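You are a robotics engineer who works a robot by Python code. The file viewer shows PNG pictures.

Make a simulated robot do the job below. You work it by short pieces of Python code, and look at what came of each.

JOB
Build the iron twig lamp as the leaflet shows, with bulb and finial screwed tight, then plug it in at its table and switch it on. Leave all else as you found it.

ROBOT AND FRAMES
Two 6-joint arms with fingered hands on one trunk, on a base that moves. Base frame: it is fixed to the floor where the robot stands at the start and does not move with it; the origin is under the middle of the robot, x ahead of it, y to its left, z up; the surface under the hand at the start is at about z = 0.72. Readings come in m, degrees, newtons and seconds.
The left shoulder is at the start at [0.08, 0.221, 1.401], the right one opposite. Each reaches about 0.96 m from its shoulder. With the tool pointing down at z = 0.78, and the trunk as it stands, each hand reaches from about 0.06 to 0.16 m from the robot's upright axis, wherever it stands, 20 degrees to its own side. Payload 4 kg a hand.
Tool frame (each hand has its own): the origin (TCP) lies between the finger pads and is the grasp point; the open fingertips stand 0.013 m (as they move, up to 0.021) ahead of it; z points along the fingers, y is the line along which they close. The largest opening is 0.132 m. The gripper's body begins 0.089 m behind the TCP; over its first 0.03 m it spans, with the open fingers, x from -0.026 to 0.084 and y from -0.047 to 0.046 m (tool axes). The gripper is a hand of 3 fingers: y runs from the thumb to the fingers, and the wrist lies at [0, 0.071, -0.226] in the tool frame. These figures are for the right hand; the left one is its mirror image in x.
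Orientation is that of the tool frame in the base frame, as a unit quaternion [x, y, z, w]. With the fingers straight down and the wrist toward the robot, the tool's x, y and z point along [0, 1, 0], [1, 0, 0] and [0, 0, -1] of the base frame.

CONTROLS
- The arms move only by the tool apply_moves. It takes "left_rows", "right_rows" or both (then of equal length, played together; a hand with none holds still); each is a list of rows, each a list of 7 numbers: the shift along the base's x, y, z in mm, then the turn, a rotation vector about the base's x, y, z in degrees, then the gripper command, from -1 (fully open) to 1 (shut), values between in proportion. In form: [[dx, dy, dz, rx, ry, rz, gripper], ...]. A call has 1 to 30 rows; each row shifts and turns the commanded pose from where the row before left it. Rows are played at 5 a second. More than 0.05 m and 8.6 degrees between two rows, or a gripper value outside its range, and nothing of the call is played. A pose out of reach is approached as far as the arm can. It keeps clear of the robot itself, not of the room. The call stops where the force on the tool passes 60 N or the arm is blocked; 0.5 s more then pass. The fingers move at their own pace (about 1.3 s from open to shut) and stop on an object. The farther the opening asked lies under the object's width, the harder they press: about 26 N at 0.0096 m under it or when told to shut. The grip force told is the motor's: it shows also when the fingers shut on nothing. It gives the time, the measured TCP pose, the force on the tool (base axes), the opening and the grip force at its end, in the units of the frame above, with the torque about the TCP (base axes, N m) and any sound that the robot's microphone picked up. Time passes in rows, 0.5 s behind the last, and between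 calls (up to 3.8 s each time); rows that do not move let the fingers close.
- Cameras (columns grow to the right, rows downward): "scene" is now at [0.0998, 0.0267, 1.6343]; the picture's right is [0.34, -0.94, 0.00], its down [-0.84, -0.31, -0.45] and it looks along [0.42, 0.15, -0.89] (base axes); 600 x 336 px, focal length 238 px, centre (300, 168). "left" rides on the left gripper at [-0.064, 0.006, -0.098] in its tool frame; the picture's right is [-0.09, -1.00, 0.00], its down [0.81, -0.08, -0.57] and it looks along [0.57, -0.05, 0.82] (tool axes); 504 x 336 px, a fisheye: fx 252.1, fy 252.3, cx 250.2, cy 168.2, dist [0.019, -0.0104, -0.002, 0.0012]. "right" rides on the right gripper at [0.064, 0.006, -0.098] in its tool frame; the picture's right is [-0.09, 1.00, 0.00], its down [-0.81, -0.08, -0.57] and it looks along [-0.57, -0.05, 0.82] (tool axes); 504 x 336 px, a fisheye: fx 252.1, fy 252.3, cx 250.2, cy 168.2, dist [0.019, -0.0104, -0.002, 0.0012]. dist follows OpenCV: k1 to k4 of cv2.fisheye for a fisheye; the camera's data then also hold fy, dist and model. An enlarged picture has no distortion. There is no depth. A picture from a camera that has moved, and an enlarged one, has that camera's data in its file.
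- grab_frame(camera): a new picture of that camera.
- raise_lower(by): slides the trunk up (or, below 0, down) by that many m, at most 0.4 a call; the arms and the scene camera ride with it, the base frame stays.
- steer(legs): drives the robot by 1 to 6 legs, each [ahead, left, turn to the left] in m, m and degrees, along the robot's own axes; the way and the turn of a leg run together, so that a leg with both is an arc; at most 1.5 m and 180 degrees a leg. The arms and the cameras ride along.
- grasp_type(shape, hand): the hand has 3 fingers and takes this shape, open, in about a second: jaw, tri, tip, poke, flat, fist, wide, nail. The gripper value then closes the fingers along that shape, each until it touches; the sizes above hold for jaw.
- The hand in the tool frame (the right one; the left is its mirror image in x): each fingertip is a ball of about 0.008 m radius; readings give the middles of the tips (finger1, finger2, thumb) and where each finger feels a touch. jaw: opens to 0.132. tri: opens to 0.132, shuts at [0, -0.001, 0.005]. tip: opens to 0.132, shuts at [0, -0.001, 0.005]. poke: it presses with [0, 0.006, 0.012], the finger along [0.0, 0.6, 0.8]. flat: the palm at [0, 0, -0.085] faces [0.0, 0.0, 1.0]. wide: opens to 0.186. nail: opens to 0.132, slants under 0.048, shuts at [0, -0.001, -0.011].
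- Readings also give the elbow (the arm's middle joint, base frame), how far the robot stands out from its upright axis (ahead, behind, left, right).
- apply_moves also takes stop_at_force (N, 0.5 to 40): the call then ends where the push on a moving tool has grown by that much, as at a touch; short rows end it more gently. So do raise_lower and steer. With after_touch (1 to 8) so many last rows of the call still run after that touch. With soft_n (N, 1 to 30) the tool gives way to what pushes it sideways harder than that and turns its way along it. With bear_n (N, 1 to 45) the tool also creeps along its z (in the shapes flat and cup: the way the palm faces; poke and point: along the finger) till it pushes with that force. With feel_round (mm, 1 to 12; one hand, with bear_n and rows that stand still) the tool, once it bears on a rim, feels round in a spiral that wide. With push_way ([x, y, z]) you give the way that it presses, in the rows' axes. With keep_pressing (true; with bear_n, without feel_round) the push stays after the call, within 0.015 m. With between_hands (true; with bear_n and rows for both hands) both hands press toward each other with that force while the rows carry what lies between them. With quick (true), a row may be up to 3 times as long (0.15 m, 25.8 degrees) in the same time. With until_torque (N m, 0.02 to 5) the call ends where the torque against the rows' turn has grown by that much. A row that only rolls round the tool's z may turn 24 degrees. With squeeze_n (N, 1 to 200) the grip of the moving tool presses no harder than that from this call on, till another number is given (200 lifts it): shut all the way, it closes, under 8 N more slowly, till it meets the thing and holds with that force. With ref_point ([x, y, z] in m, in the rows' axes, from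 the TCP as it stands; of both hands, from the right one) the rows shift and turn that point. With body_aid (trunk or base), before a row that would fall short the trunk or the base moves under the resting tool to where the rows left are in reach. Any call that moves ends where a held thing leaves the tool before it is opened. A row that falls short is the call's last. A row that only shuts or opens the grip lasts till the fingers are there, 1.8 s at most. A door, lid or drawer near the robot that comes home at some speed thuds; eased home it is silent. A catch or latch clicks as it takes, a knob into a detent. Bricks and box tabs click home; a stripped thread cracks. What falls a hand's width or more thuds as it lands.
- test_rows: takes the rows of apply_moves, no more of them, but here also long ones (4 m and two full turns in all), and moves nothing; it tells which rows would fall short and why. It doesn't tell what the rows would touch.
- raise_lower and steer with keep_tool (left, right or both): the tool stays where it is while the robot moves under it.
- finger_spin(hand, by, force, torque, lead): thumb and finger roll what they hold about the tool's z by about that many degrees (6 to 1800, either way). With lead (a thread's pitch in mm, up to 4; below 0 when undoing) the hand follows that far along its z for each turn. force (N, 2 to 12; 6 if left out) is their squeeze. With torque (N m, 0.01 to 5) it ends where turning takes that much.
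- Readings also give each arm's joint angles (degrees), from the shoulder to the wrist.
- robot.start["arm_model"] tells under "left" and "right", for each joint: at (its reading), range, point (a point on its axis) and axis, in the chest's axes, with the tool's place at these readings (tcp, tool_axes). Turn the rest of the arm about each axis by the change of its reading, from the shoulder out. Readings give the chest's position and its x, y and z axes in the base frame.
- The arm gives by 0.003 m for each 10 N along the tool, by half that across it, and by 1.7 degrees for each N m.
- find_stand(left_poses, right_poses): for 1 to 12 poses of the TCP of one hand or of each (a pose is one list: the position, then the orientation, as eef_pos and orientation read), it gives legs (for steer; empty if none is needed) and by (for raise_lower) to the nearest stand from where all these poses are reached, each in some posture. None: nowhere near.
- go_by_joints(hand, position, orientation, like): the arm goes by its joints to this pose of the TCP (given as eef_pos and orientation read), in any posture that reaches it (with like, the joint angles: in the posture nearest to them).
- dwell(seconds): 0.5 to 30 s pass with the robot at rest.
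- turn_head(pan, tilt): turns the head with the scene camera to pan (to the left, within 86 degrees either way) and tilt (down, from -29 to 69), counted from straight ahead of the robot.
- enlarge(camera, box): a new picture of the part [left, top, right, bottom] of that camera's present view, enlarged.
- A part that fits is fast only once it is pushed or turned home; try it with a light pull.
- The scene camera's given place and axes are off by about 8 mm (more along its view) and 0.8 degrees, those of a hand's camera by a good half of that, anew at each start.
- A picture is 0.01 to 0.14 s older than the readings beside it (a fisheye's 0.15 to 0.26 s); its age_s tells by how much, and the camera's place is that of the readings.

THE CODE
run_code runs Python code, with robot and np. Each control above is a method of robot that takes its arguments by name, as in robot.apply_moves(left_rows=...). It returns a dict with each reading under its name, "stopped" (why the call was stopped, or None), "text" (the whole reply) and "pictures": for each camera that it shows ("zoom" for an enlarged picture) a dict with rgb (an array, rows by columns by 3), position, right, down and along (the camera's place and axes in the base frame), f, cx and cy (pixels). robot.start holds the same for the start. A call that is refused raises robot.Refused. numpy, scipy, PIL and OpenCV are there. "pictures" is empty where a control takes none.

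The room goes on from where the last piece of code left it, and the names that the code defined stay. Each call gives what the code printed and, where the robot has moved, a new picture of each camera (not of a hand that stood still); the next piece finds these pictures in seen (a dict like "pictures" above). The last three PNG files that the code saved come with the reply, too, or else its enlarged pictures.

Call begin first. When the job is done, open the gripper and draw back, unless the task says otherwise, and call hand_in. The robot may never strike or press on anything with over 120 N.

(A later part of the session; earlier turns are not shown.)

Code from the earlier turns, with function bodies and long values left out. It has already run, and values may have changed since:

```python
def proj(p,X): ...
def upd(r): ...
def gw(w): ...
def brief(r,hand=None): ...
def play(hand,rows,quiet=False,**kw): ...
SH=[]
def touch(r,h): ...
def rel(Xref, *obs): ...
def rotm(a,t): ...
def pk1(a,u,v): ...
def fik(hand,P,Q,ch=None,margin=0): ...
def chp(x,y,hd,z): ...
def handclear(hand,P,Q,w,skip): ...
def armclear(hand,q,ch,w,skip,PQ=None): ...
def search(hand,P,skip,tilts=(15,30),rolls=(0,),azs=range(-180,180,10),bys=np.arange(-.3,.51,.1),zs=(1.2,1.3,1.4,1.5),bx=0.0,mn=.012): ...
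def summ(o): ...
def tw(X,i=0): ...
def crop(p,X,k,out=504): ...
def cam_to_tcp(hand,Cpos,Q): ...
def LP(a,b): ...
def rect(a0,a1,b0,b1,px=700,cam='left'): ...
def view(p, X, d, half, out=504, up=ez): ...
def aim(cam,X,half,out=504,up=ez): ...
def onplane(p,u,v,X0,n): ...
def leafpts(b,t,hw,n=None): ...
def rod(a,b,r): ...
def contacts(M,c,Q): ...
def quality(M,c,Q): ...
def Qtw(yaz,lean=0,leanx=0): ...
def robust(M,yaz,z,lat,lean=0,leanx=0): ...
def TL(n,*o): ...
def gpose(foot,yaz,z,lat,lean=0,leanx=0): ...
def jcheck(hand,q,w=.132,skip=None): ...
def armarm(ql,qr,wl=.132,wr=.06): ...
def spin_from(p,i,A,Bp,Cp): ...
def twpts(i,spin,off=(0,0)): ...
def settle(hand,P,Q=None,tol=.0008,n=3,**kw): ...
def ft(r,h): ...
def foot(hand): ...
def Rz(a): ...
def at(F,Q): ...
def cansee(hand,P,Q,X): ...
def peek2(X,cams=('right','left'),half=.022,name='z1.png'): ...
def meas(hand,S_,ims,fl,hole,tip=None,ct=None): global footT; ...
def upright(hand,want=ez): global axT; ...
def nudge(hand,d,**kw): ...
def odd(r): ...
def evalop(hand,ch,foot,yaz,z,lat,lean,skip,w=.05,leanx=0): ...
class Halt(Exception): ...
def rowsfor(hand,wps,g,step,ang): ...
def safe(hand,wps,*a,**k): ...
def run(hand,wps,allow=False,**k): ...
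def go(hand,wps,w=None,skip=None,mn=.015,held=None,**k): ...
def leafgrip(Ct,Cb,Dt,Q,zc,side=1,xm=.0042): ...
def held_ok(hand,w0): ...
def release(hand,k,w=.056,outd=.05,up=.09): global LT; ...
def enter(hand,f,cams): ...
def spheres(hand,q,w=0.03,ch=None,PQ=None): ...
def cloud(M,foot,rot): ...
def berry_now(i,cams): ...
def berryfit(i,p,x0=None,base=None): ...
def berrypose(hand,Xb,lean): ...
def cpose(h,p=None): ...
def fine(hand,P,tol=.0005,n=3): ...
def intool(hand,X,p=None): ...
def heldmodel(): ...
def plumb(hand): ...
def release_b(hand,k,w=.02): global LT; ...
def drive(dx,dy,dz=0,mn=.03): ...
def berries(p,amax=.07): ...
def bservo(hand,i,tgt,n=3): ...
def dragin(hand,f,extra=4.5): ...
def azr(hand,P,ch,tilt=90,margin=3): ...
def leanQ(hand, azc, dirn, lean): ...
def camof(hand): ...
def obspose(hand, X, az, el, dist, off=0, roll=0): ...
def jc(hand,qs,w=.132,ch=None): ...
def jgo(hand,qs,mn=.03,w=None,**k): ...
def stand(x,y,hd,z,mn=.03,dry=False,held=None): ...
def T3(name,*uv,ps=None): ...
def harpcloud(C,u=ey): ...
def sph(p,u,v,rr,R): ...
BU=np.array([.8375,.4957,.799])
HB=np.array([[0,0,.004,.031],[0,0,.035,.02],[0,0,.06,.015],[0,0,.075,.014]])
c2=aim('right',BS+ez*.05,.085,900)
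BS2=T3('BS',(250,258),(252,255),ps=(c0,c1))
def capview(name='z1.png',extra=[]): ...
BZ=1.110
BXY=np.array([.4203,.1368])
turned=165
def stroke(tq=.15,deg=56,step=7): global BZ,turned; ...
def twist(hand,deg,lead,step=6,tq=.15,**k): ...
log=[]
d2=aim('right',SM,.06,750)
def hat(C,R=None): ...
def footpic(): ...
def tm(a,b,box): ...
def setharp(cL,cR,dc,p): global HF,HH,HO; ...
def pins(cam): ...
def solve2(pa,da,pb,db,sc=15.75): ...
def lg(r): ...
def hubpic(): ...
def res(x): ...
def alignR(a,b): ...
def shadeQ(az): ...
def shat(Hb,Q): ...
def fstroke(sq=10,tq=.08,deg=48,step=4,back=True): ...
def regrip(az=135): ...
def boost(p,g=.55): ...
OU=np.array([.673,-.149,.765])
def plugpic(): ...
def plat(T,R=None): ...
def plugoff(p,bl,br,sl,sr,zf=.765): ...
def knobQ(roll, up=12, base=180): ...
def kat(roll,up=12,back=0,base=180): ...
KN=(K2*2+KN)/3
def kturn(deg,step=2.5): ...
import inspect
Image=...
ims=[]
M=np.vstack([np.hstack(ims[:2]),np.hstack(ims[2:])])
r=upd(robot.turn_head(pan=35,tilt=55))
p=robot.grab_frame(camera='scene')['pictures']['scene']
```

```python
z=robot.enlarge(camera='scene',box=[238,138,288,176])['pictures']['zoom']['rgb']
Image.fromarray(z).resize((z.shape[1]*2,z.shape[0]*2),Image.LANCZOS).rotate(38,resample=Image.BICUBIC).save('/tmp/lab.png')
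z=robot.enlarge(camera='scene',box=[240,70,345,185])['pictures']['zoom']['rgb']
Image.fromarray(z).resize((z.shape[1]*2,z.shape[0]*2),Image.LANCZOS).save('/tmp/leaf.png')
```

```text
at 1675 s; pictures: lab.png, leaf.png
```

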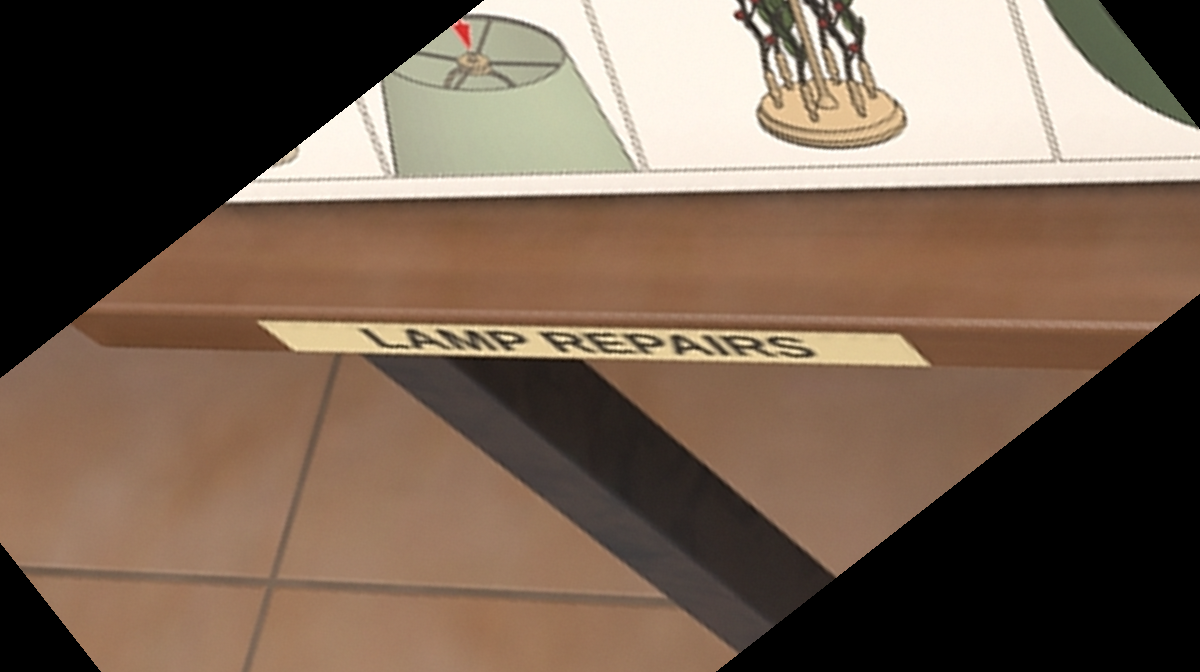

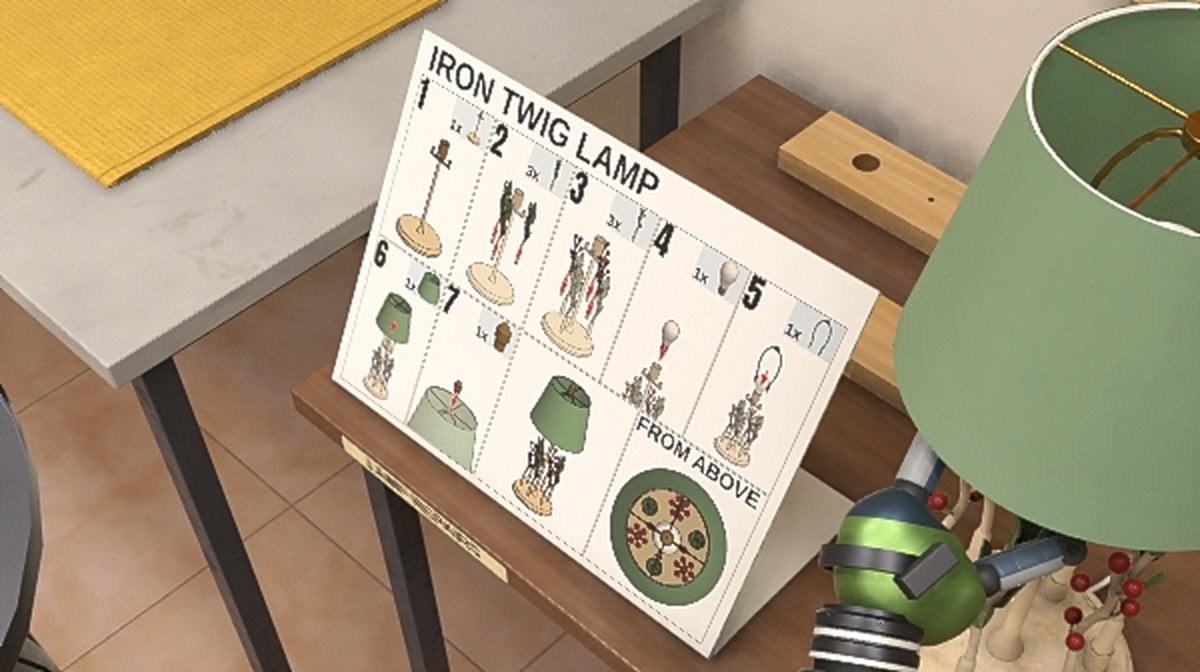

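```python
upd(robot.turn_head(pan=15,tilt=50))
def bulbv():
    p=robot.grab_frame(camera='left')['pictures']['left']
    u=proj(p,np.array([.419,.138,1.095])); u=np.array(u).ravel()
    x,y=int(u[0]),int(u[1]); return p['rgb'][y-5:y+6,x-5:x+6].reshape(-1,3).mean(0).round(),(x,y)
print(bulbv())
def kregrip():
    r=play('left',[[0,0,0,0,0,0,gw(.026)]]*4,quiet=True); odd(r)
    r=go('left',[kat(5,17),kat(-20,17)],w=.026,mn=.005,skip=['stem'],ang=4,stop_at_force=4); odd(r)
    a=aim('left',KN,.02)
    r=play('left',[[0,0,0,0,0,0,1]]*8,squeeze_n=7); odd(r)
    print(r['left_touch'])
    return r
r=kregrip()
for i in range(5):
    r=kturn(10); brief(r,'left'); odd(r); print(bulbv())
    if 'heard' in r['text'] or r['stopped']: break
b=aim('left',KN,.03)
```

```text
(array([51., 52., 41.]), (291, 179))
clear (0.009, 'shade', 'fing', 0, 1, 7) arm-arm 0.023 end q [-22, -2, 0, 98, -86, -58, 19] held 
l P [0.3737 0.1444 1.0091] F [0.3, -0.7, -0.3] T [-0.02, 0.01, -0.02] w 0.0276 g 0.2 q [-22, -3, 0, 98, -86, -58, 19]
  err mm [ 0.1 -1.   0.1] deg [-0.08  0.03 -0.31]
l P [0.374  0.1445 1.0088] F [0.7, -2.3, -0.5] T [-0.01, -0.02, 0.04] w 0.0084 g 5.4 q [-22, -3, 0, 99, -86, -57, 19]
[[-0.0062, 0.0024, 0.0026], [0.0064, 0.0056, 0.0055], [0.0007, -0.0073, 0.0036]]
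l P [0.3744 0.1463 1.0082] F [0.3, -1.5, -0.4] T [-0.02, -0.02, -0.02] w 0.0064 g 6.6 q [-20, -3, 0, 96, -96, -55, 19]
(array([60., 60., 50.]), (225, 179))
l P [0.3748 0.1464 1.0099] F [-0.1, -0.8, 0.0] T [-0.07, -0.02, -0.01] w 0.0058 g 7.3 q [-19, -3, 0, 95, -105, -53, 19]
(array([101.,  99.,  74.]), (241, 183))
l P [0.3737 0.1472 1.0104] F [-0.5, 0.5, 2.0] T [-0.03, 0.01, 0.0] w 0.0053 g 6.7 q [-17, -3, 0, 93, -116, -52, 20]
(array([97., 94., 72.]), (259, 182))
l P [0.3736 0.1475 1.0109] F [-1.1, 1.8, 0.0] T [-0.06, 0.04, 0.1] w 0.0047 g 7.1 q [-15, -4, 0, 92, -126, -50, 21]
(array([73., 74., 58.]), (275, 181))
l P [0.3736 0.1471 1.0103] F [-0.7, 0.4, 3.1] T [-0.07, 0.08, 0.01] w 0.0046 g 7.1 q [-12, -4, 0, 91, -138, -48, 24]
(array([26., 23., 20.]), (293, 177))
at 1692 s; pictures: scene, left, 3158_zoom.png, 3173_zoom.png
```

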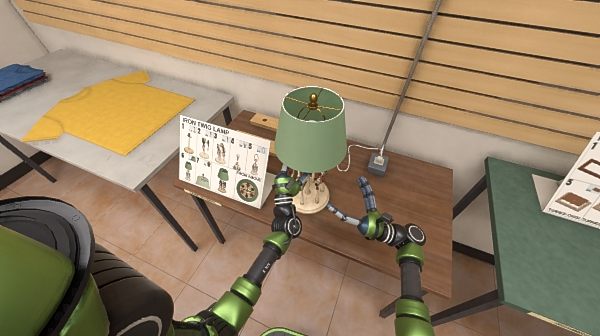

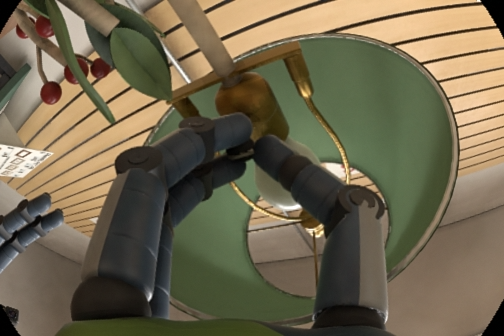

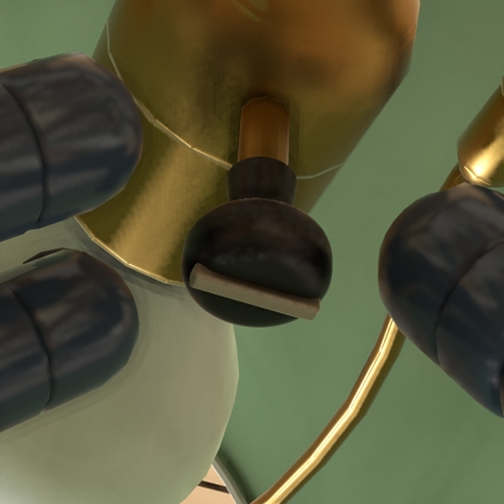

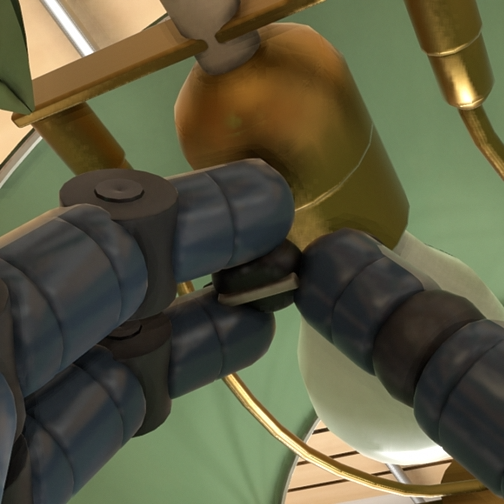

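```python
r=play('left',[[0,0,0,0,0,0,gw(.028)]]*5); odd(r)
r=go('left',[kat(15,17),kat(0,17)],w=.028,mn=.005,skip=['stem'],ang=4,stop_at_force=4); odd(r)
r=go('left',[kat(0,17,.04)],w=.028,mn=.005,skip=['stem'],stop_at_force=4); odd(r)
a=aim('left',KN,.02)
b=aim('left',[.419,.138,1.05],.05)
c=aim('right',[.419,.138,1.02],.05)
```

```text
l P [0.3737 0.1468 1.0107] F [0.4, 0.2, 0.2] T [0.01, 0.02, -0.03] w 0.029 g 0.2 q [-12, -4, 0, 91, -138, -48, 24]
clear (0.009, 'shade', 'fing', 0, 1, 4) arm-arm 0.049 end q [-18, -3, 0, 94, -105, -53, 20] held 
l P [0.3744 0.1461 1.0088] F [-0.8, -0.4, -0.2] T [0.0, -0.01, -0.01] w 0.029 g 0.1 q [-19, -3, 0, 94, -106, -54, 19]
  err mm [ 0.7  0.1 -0.9] deg [ 0.5  -0.14  0.08]
clear (0.021, 'shade', 'fing', 0, 1, 3) arm-arm 0.06 end q [-20, -8, 0, 97, -106, -55, 22] held 
l P [0.3356 0.1508 0.9991] F [-1.3, -0.4, 0.1] T [0.01, 0.03, -0.04] w 0.029 g 0.1 q [-20, -9, 0, 98, -106, -56, 21]
  err mm [-0.1 -0.1  1.1] deg [ 0.02 -0.11  0.01]
at 1698 s; pictures: scene, left, 3183_zoom.png, 3187_zoom.png, 3191_zoom.png
```

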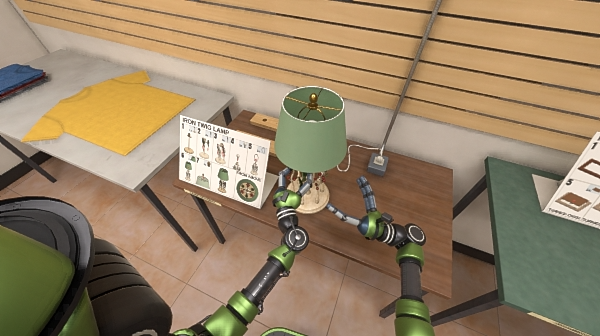

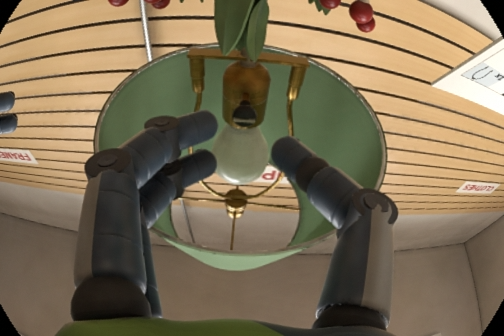

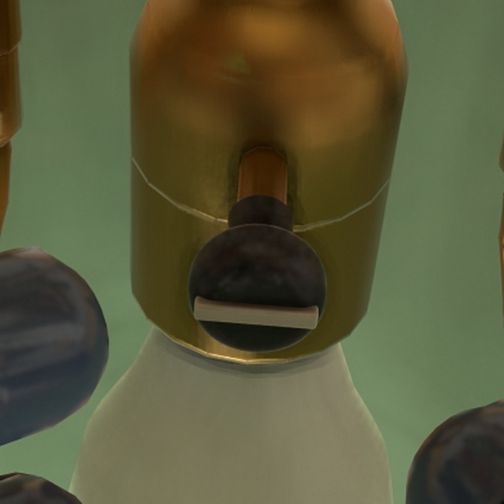

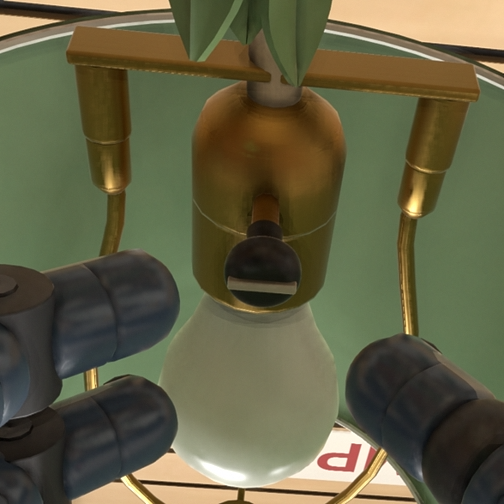

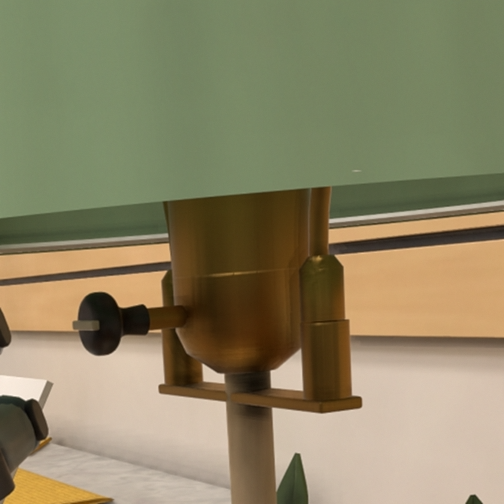

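```python
import os, glob
print(os.getcwd())
fs=sorted(glob.glob('/tmp/*.png'),key=os.path.getmtime)
print(len(fs),[os.path.basename(f) for f in fs])
print(len(SH))
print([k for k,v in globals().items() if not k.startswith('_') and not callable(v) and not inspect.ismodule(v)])
```

```text
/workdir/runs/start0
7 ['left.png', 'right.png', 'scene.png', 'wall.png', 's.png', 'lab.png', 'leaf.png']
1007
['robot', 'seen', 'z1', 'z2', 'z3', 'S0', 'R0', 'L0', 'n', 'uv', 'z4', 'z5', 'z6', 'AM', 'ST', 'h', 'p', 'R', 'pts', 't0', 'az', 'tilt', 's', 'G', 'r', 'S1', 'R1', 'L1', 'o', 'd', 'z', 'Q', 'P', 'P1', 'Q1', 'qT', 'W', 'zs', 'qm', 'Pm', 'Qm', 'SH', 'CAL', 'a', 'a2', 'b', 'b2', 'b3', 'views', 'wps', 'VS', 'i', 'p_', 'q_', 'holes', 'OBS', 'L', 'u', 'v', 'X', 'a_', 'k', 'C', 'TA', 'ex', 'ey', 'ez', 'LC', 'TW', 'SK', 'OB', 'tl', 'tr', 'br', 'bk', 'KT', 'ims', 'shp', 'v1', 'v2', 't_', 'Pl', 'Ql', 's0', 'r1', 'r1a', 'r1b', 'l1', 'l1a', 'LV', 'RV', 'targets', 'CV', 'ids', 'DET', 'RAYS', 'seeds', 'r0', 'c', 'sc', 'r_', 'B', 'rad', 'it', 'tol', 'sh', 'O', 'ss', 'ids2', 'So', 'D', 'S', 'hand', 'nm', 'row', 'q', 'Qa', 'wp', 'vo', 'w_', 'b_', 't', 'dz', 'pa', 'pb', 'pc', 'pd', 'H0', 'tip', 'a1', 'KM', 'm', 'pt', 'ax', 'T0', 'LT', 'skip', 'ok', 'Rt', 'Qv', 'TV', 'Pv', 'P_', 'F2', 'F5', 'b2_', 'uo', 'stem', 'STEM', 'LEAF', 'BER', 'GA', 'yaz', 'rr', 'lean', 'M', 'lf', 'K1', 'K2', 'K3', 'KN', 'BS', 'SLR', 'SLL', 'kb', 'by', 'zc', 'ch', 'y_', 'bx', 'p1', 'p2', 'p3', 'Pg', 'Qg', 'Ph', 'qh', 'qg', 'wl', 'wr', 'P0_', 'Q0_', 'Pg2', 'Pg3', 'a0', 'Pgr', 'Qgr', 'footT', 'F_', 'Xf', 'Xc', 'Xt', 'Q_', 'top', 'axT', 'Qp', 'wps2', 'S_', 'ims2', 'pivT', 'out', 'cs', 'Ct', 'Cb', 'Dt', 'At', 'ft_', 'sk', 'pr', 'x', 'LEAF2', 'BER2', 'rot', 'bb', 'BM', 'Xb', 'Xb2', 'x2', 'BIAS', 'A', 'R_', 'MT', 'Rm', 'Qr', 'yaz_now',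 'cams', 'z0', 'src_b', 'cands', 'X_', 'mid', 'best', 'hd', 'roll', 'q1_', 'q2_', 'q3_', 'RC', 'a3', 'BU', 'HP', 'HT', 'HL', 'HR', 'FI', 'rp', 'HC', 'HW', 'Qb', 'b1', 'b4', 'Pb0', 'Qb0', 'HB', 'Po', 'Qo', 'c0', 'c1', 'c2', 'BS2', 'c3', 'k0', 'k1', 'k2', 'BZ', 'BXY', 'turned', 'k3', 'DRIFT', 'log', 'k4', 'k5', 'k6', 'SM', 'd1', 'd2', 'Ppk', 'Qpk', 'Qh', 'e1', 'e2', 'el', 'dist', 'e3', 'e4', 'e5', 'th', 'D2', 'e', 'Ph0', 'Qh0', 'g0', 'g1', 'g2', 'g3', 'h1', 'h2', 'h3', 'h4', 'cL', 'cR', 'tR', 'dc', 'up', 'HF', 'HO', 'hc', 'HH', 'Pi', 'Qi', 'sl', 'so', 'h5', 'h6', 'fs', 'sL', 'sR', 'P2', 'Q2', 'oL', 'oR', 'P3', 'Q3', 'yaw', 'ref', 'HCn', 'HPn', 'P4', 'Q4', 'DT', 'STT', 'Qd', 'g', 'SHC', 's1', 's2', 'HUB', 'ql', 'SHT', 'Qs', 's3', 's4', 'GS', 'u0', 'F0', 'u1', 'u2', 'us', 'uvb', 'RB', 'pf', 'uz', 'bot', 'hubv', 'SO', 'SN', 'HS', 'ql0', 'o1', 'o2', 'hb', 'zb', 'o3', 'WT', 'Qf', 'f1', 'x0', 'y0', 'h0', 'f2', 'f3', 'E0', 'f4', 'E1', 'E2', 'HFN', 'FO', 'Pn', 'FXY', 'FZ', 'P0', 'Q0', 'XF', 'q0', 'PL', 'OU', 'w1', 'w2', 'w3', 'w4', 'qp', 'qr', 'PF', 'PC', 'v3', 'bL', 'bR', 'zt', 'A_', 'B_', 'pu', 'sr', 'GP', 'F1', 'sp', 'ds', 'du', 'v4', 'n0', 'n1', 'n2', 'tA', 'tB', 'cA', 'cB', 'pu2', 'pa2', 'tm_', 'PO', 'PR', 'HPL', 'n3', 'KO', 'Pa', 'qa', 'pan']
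at 1698 s; pictures: none, as the robot has not moved
```

```python
print('BU',BU,'BZ',BZ,'BXY',BXY,'turned',turned,'BS2',BS2,'HB',HB)
print('log',log if len(str(log))<3000 else str(log)[:3000])
def isv(v): return isinstance(v,dict) and 'rgb' in v
L_=[]
for k in ['b1','b4','c0','c1','c2','c3','k0','k1','k2','k3','k4','k5','k6','d1','d2']:
    v=globals()[k]
    print(k,type(v),v['rgb'].shape if isv(v) else '')
    if isv(v): L_.append((k,v))
from PIL import ImageDraw
W_=4;H_=(len(L_)+3)//4
M=Image.new('RGB',(W_*400,H_*400))
for i,(k,v) in enumerate(L_):
    im=Image.fromarray(v['rgb']);im.thumbnail((400,400));ImageDraw.Draw(im).text((5,5),k,fill=(255,0,0));M.paste(im,((i%4)*400,(i//4)*400))
M.save('/tmp/old.png')
```

```text
BU [0.8375 0.4957 0.799 ] BZ 1.1061954148265687 BXY [0.4203 0.1368] turned 545.4585173431325 BS2 [0.4197 0.1364 1.042 ] HB [[0.    0.    0.004 0.031]
 [0.    0.    0.035 0.02 ]
 [0.    0.    0.06  0.015]
 [0.    0.    0.075 0.014]]
log []
b1 <class 'dict'> (504, 504, 3)
b4 <class 'dict'> (504, 504, 3)
c0 <class 'dict'> (504, 504, 3)
c1 <class 'dict'> (504, 504, 3)
c2 <class 'dict'> (900, 900, 3)
c3 <class 'dict'> (700, 700, 3)
k0 <class 'dict'> (504, 504, 3)
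k1 <class 'dict'> (504, 504, 3)
k2 <class 'dict'> (504, 504, 3)
k3 <class 'dict'> (504, 504, 3)
k4 <class 'dict'> (504, 504, 3)
k5 <class 'dict'> (504, 504, 3)
k6 <class 'dict'> (504, 504, 3)
d1 <class 'dict'> (750, 750, 3)
d2 <class 'dict'> (750, 750, 3)
at 1698 s; pictures: old.png
```

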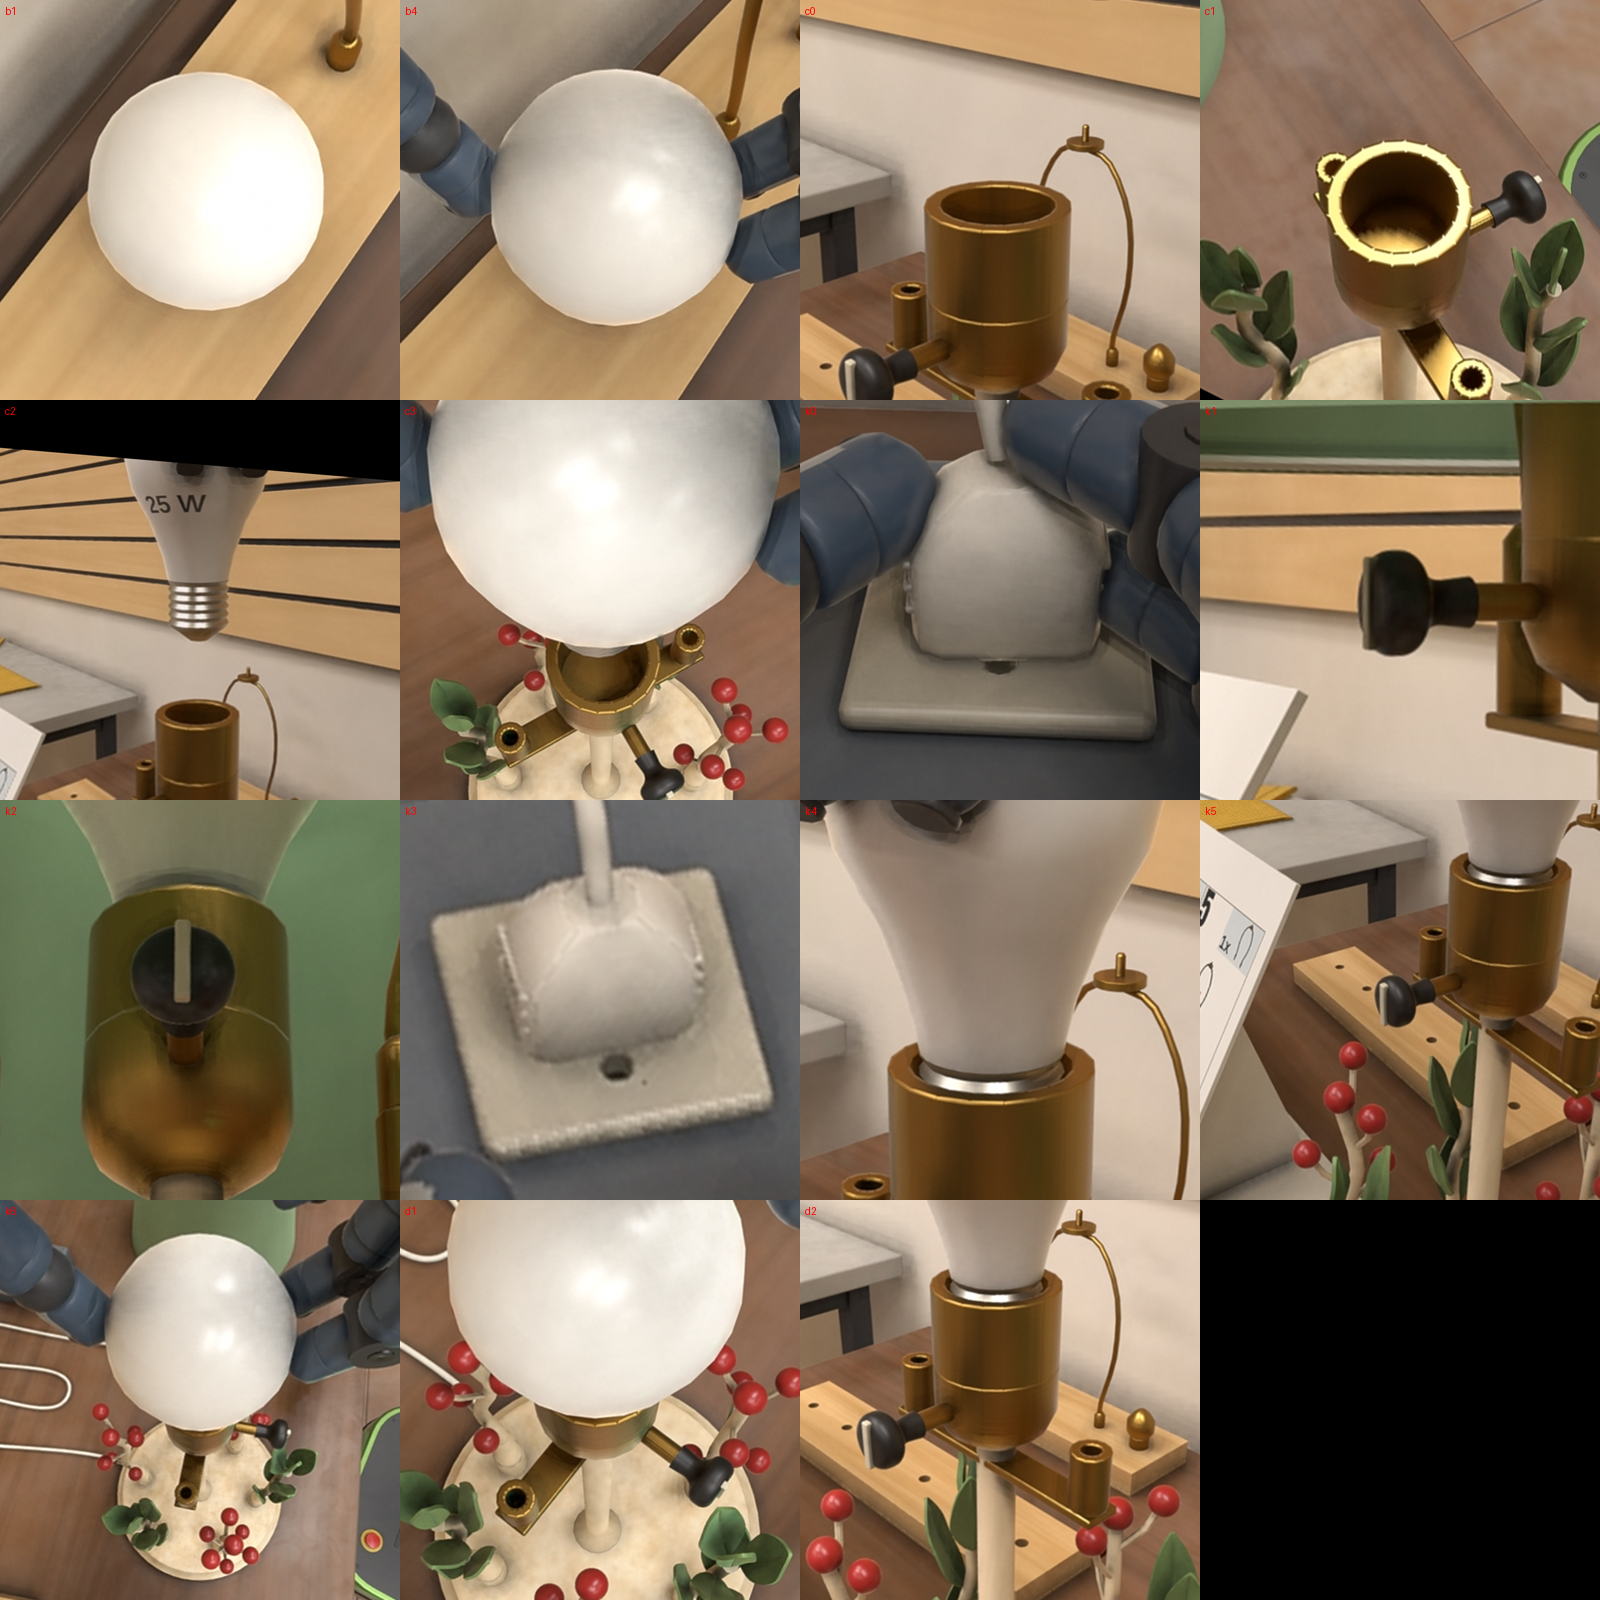

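```python
r=go('left',[kat(0,17,.13)],w=.028,mn=.005,skip=['stem'],stop_at_force=4); odd(r)
ims=[]
for pan,tilt in [(86,10),(-86,10),(86,35),(-86,35)]:
    r=upd(robot.turn_head(pan=pan,tilt=tilt))
    p=robot.grab_frame(camera='scene')['pictures']['scene']; ims.append(p['rgb'])
M=np.vstack([np.hstack(ims[:2]),np.hstack(ims[2:])])
Image.fromarray(M).resize((1800,1008),Image.LANCZOS).save('/tmp/wall.png')
upd(robot.turn_head(pan=5,tilt=50));
```

```text
clear (0.023, 'shade', 'fing', 0, 1, 7) arm-arm 0.076 end q [-24, -20, 0, 103, -109, -61, 27] held 
l P [0.2505 0.1617 0.9702] F [-0.3, -0.4, 0.1] T [0.03, 0.03, -0.02] w 0.029 g 0.1 q [-25, -20, 0, 104, -108, -62, 26]
  err mm [ 0.1 -0.1 -1.5] deg [-0.11  0.47 -0.02]
at 1716 s; pictures: scene, left, wall.png
```

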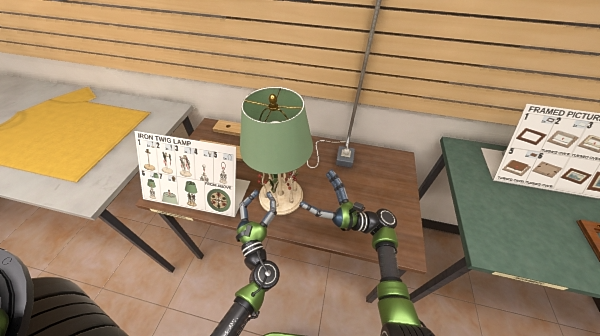

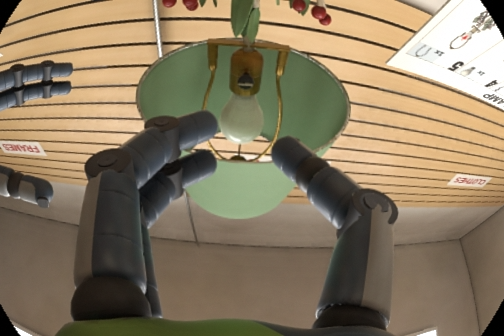

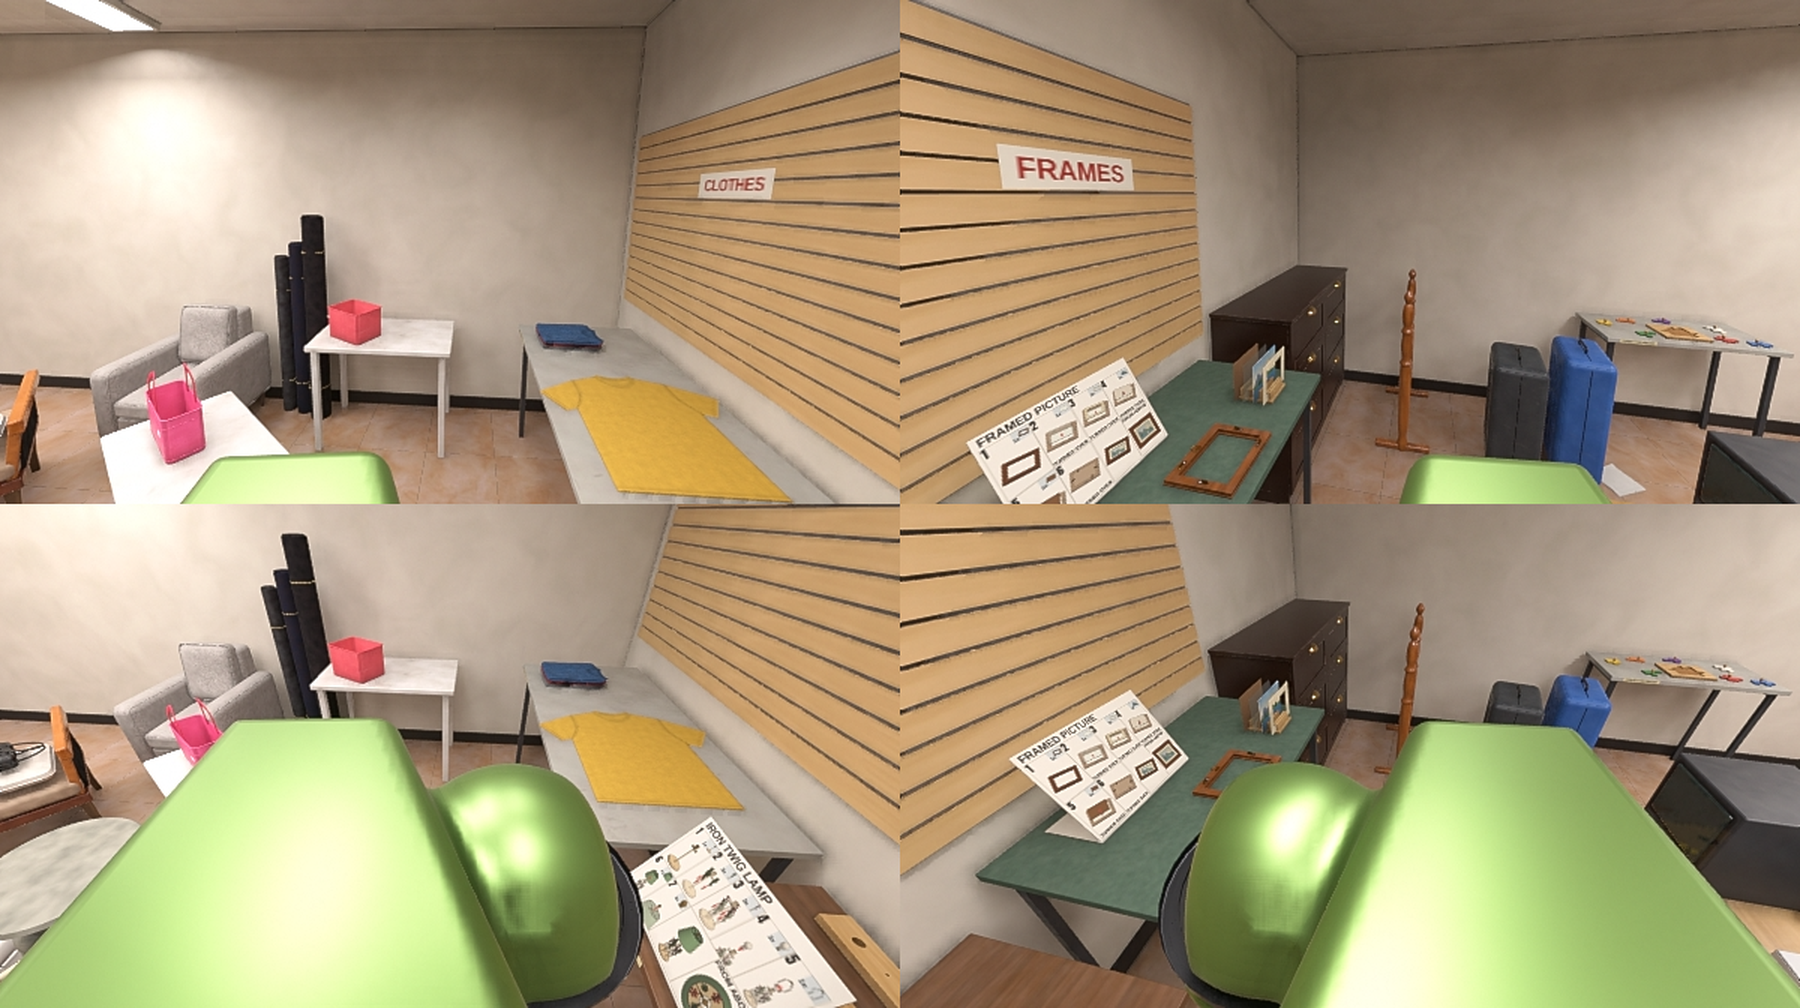

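```python
def sheet(L_,name,sz=400,W_=4):
    H_=(len(L_)+W_-1)//W_
    M=Image.new('RGB',(W_*sz,H_*sz))
    for i,(k,v) in enumerate(L_):
        im=Image.fromarray(v['rgb']);s_=sz/max(im.size);im=im.resize((int(im.size[0]*s_),int(im.size[1]*s_)),Image.LANCZOS);ImageDraw.Draw(im).text((5,5),str(k),fill=(255,0,0));M.paste(im,((i%W_)*sz,(i//W_)*sz))
    M.save(name)
L_=[(k,globals()[k]) for k in ['w1','w2','w3','w4','v3','v4','n0','n1','n2','n3'] if isv(globals()[k])]
try:
    L_.append(('now',aim('right',OU,.06)))
except Exception as e: print(e)
sheet(L_,'/tmp/old.png')
```

```text
at 1716 s; pictures: old.png
```

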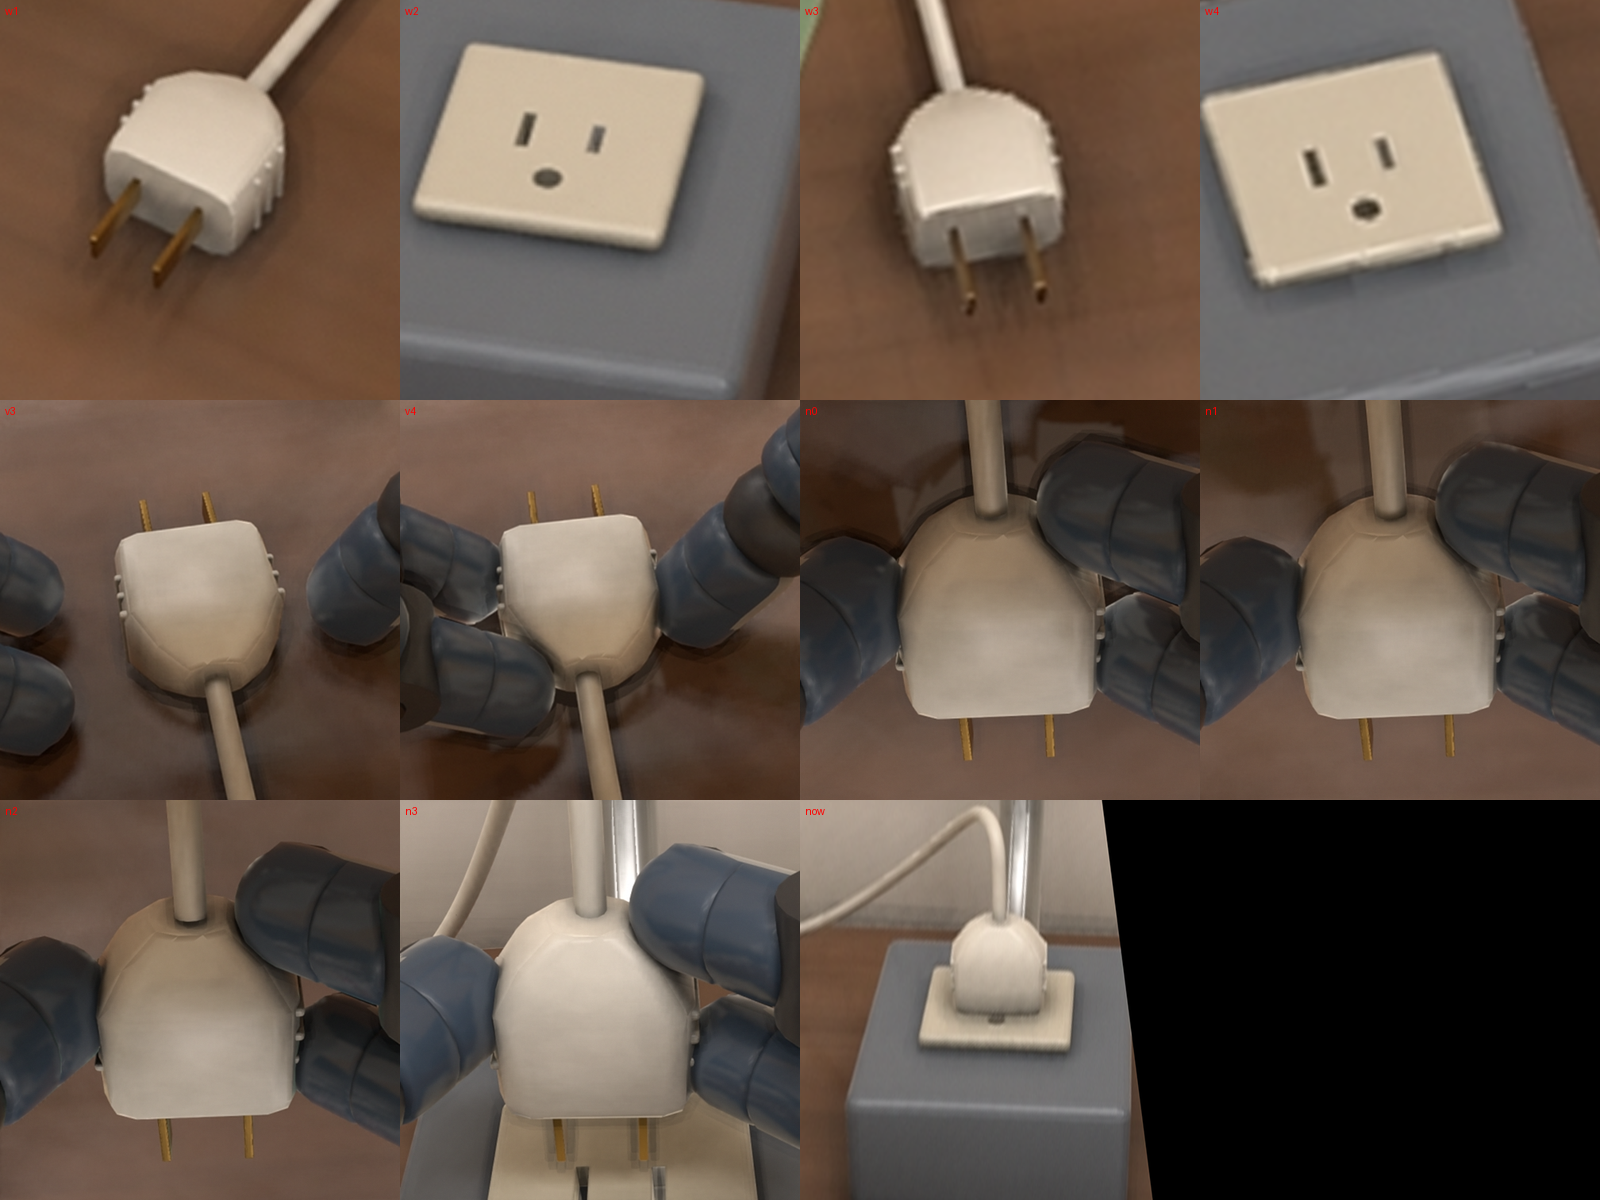

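```python
print([(k,globals()[k].get('id')) for k in ['b1','b4','c0','c1','c2','c3','k4','k5','k6','d1','d2']])
i0=c2.get('id');i1=d2.get('id')
for i in range(i0,i1+3):
    p=SH[i];t=p.get('tool')
    if t:
        s=''
        for h in ['left','right']:
            P_,Q_=t[h];s+=f" {h[0]} {np.round(P_,4)} yaw {np.degrees(np.arctan2(Q_[1,1],Q_[0,1])):.0f} zz {Q_[2,2]:.2f}"
        print(i,p['cam'],p['rgb'].shape[:2],s)
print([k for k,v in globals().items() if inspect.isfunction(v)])
```

```text
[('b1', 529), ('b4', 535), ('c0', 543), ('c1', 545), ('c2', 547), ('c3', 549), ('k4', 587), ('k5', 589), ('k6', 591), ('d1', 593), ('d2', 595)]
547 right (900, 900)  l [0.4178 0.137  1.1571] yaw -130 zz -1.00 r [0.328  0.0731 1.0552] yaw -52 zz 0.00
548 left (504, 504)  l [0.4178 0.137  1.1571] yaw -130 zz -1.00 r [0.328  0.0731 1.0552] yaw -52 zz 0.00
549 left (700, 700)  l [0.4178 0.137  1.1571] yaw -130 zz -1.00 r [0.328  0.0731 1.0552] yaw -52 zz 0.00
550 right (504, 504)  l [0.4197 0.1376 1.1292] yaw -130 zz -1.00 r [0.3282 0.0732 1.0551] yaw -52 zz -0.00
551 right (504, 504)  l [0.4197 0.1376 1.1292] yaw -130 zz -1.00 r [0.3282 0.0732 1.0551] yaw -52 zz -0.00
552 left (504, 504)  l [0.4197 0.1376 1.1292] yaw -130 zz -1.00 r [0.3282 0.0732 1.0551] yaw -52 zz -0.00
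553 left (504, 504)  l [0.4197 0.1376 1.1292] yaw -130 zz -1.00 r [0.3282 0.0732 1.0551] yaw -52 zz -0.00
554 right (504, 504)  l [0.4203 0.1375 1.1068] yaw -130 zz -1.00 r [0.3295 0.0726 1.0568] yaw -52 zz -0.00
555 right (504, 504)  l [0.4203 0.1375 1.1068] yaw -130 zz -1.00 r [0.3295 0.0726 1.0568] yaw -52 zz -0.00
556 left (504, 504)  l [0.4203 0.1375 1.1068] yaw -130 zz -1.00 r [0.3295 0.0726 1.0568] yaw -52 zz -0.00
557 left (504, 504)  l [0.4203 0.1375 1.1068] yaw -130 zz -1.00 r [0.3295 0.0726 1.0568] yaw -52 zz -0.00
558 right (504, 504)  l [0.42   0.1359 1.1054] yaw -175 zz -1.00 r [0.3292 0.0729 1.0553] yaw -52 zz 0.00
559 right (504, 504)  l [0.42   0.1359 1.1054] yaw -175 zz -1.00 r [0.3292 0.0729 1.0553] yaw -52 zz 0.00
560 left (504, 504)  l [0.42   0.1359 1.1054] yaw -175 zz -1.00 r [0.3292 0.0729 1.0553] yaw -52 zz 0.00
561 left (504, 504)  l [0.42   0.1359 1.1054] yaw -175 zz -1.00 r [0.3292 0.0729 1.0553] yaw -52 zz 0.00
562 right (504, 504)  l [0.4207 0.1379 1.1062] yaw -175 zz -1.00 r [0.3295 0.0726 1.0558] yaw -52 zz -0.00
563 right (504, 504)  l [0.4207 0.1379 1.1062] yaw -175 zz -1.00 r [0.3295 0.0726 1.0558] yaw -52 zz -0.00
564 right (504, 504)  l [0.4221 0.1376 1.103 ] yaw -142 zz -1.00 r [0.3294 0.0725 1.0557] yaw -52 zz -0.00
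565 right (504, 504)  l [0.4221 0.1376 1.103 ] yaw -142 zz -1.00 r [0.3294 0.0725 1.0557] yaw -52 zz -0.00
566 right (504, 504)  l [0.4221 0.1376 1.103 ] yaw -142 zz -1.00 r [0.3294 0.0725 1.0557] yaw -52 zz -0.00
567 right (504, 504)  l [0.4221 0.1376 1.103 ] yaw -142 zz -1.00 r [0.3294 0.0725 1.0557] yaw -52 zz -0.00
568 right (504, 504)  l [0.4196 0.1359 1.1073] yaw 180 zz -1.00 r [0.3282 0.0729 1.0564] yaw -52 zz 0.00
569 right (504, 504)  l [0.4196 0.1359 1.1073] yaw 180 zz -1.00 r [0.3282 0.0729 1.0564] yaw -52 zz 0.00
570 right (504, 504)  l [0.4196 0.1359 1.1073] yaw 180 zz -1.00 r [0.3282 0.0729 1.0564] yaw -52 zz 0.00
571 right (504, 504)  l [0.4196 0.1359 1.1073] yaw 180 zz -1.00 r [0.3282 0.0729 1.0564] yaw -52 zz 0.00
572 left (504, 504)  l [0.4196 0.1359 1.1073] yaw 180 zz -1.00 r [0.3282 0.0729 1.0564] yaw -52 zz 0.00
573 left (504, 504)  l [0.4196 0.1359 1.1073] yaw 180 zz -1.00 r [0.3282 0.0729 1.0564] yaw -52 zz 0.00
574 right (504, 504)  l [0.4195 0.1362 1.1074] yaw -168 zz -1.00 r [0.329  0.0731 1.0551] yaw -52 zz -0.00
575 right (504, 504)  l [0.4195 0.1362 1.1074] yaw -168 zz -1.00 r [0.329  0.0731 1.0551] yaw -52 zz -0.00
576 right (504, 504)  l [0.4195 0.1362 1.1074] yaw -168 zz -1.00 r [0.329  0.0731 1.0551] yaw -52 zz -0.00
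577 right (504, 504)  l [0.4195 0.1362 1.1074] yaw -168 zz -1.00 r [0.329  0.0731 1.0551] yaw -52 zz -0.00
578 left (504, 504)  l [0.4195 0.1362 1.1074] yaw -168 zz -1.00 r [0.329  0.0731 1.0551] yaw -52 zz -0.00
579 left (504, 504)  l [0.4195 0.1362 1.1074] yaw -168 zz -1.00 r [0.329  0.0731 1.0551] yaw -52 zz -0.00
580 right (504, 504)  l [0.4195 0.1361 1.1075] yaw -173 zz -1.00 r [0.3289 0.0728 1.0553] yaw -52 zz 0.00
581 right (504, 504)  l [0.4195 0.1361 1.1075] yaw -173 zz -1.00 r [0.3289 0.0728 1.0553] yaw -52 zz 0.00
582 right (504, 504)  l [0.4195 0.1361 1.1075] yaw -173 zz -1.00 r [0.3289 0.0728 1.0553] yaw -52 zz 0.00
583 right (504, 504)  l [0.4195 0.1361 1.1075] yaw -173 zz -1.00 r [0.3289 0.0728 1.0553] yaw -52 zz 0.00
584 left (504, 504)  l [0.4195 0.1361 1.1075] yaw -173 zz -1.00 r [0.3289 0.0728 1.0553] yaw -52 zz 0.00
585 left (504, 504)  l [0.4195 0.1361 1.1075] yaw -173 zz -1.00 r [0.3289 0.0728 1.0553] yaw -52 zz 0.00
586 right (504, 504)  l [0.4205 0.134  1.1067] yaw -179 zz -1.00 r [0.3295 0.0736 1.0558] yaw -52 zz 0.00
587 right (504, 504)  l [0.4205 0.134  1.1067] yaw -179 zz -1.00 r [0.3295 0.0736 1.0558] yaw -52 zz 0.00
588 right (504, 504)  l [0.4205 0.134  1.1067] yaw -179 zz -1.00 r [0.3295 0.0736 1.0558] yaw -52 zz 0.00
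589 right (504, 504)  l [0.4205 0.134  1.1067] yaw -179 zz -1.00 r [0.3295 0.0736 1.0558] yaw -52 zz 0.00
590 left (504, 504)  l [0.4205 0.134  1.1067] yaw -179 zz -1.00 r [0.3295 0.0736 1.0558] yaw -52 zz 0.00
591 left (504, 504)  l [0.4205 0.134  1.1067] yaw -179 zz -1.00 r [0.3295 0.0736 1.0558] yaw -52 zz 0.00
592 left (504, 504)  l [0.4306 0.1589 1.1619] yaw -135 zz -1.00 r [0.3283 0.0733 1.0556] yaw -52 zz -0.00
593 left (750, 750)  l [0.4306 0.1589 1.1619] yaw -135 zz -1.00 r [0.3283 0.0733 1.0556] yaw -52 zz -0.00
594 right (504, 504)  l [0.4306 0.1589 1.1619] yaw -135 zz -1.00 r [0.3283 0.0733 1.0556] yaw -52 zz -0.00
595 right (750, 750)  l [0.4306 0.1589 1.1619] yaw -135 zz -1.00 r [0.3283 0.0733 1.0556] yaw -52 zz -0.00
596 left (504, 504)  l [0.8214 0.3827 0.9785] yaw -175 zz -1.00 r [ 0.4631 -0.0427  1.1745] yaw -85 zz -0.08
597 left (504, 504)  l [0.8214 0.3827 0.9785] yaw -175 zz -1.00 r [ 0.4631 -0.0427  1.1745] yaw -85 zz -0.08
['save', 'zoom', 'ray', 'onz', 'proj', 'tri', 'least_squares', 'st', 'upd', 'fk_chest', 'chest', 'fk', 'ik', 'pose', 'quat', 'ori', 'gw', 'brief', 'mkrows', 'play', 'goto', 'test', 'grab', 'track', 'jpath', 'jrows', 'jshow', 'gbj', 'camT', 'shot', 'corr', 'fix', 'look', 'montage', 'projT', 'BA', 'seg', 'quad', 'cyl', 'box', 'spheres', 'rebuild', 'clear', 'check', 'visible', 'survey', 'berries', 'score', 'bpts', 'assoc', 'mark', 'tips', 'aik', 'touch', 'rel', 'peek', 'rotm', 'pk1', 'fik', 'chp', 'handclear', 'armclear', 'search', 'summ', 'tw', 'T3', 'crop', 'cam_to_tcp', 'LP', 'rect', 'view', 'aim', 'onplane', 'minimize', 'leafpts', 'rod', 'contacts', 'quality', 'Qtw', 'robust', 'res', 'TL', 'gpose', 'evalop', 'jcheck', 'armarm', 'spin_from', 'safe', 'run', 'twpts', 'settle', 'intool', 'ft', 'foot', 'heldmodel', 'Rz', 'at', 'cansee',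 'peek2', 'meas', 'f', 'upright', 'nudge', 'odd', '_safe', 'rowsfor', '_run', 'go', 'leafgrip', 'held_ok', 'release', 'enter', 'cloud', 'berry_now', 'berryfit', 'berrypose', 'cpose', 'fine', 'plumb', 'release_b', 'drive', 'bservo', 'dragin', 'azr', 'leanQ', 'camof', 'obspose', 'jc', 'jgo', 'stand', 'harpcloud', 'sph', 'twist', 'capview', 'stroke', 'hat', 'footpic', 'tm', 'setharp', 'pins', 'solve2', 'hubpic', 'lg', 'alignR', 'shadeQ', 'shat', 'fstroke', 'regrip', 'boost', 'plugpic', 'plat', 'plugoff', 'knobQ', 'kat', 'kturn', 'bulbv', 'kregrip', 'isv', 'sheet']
at 1716 s; pictures: none, as the robot has not moved
```

```python
L_=[]
for i in [551,555,559,563,565,567,569,571,575,577,581,583,587,595]:
    L_.append((i,view(SH[i],np.array([.4197,.1364,1.055]),None,.04,400)))
sheet(L_,'/tmp/old.png')
```

```text
at 1716 s; pictures: old.png
```

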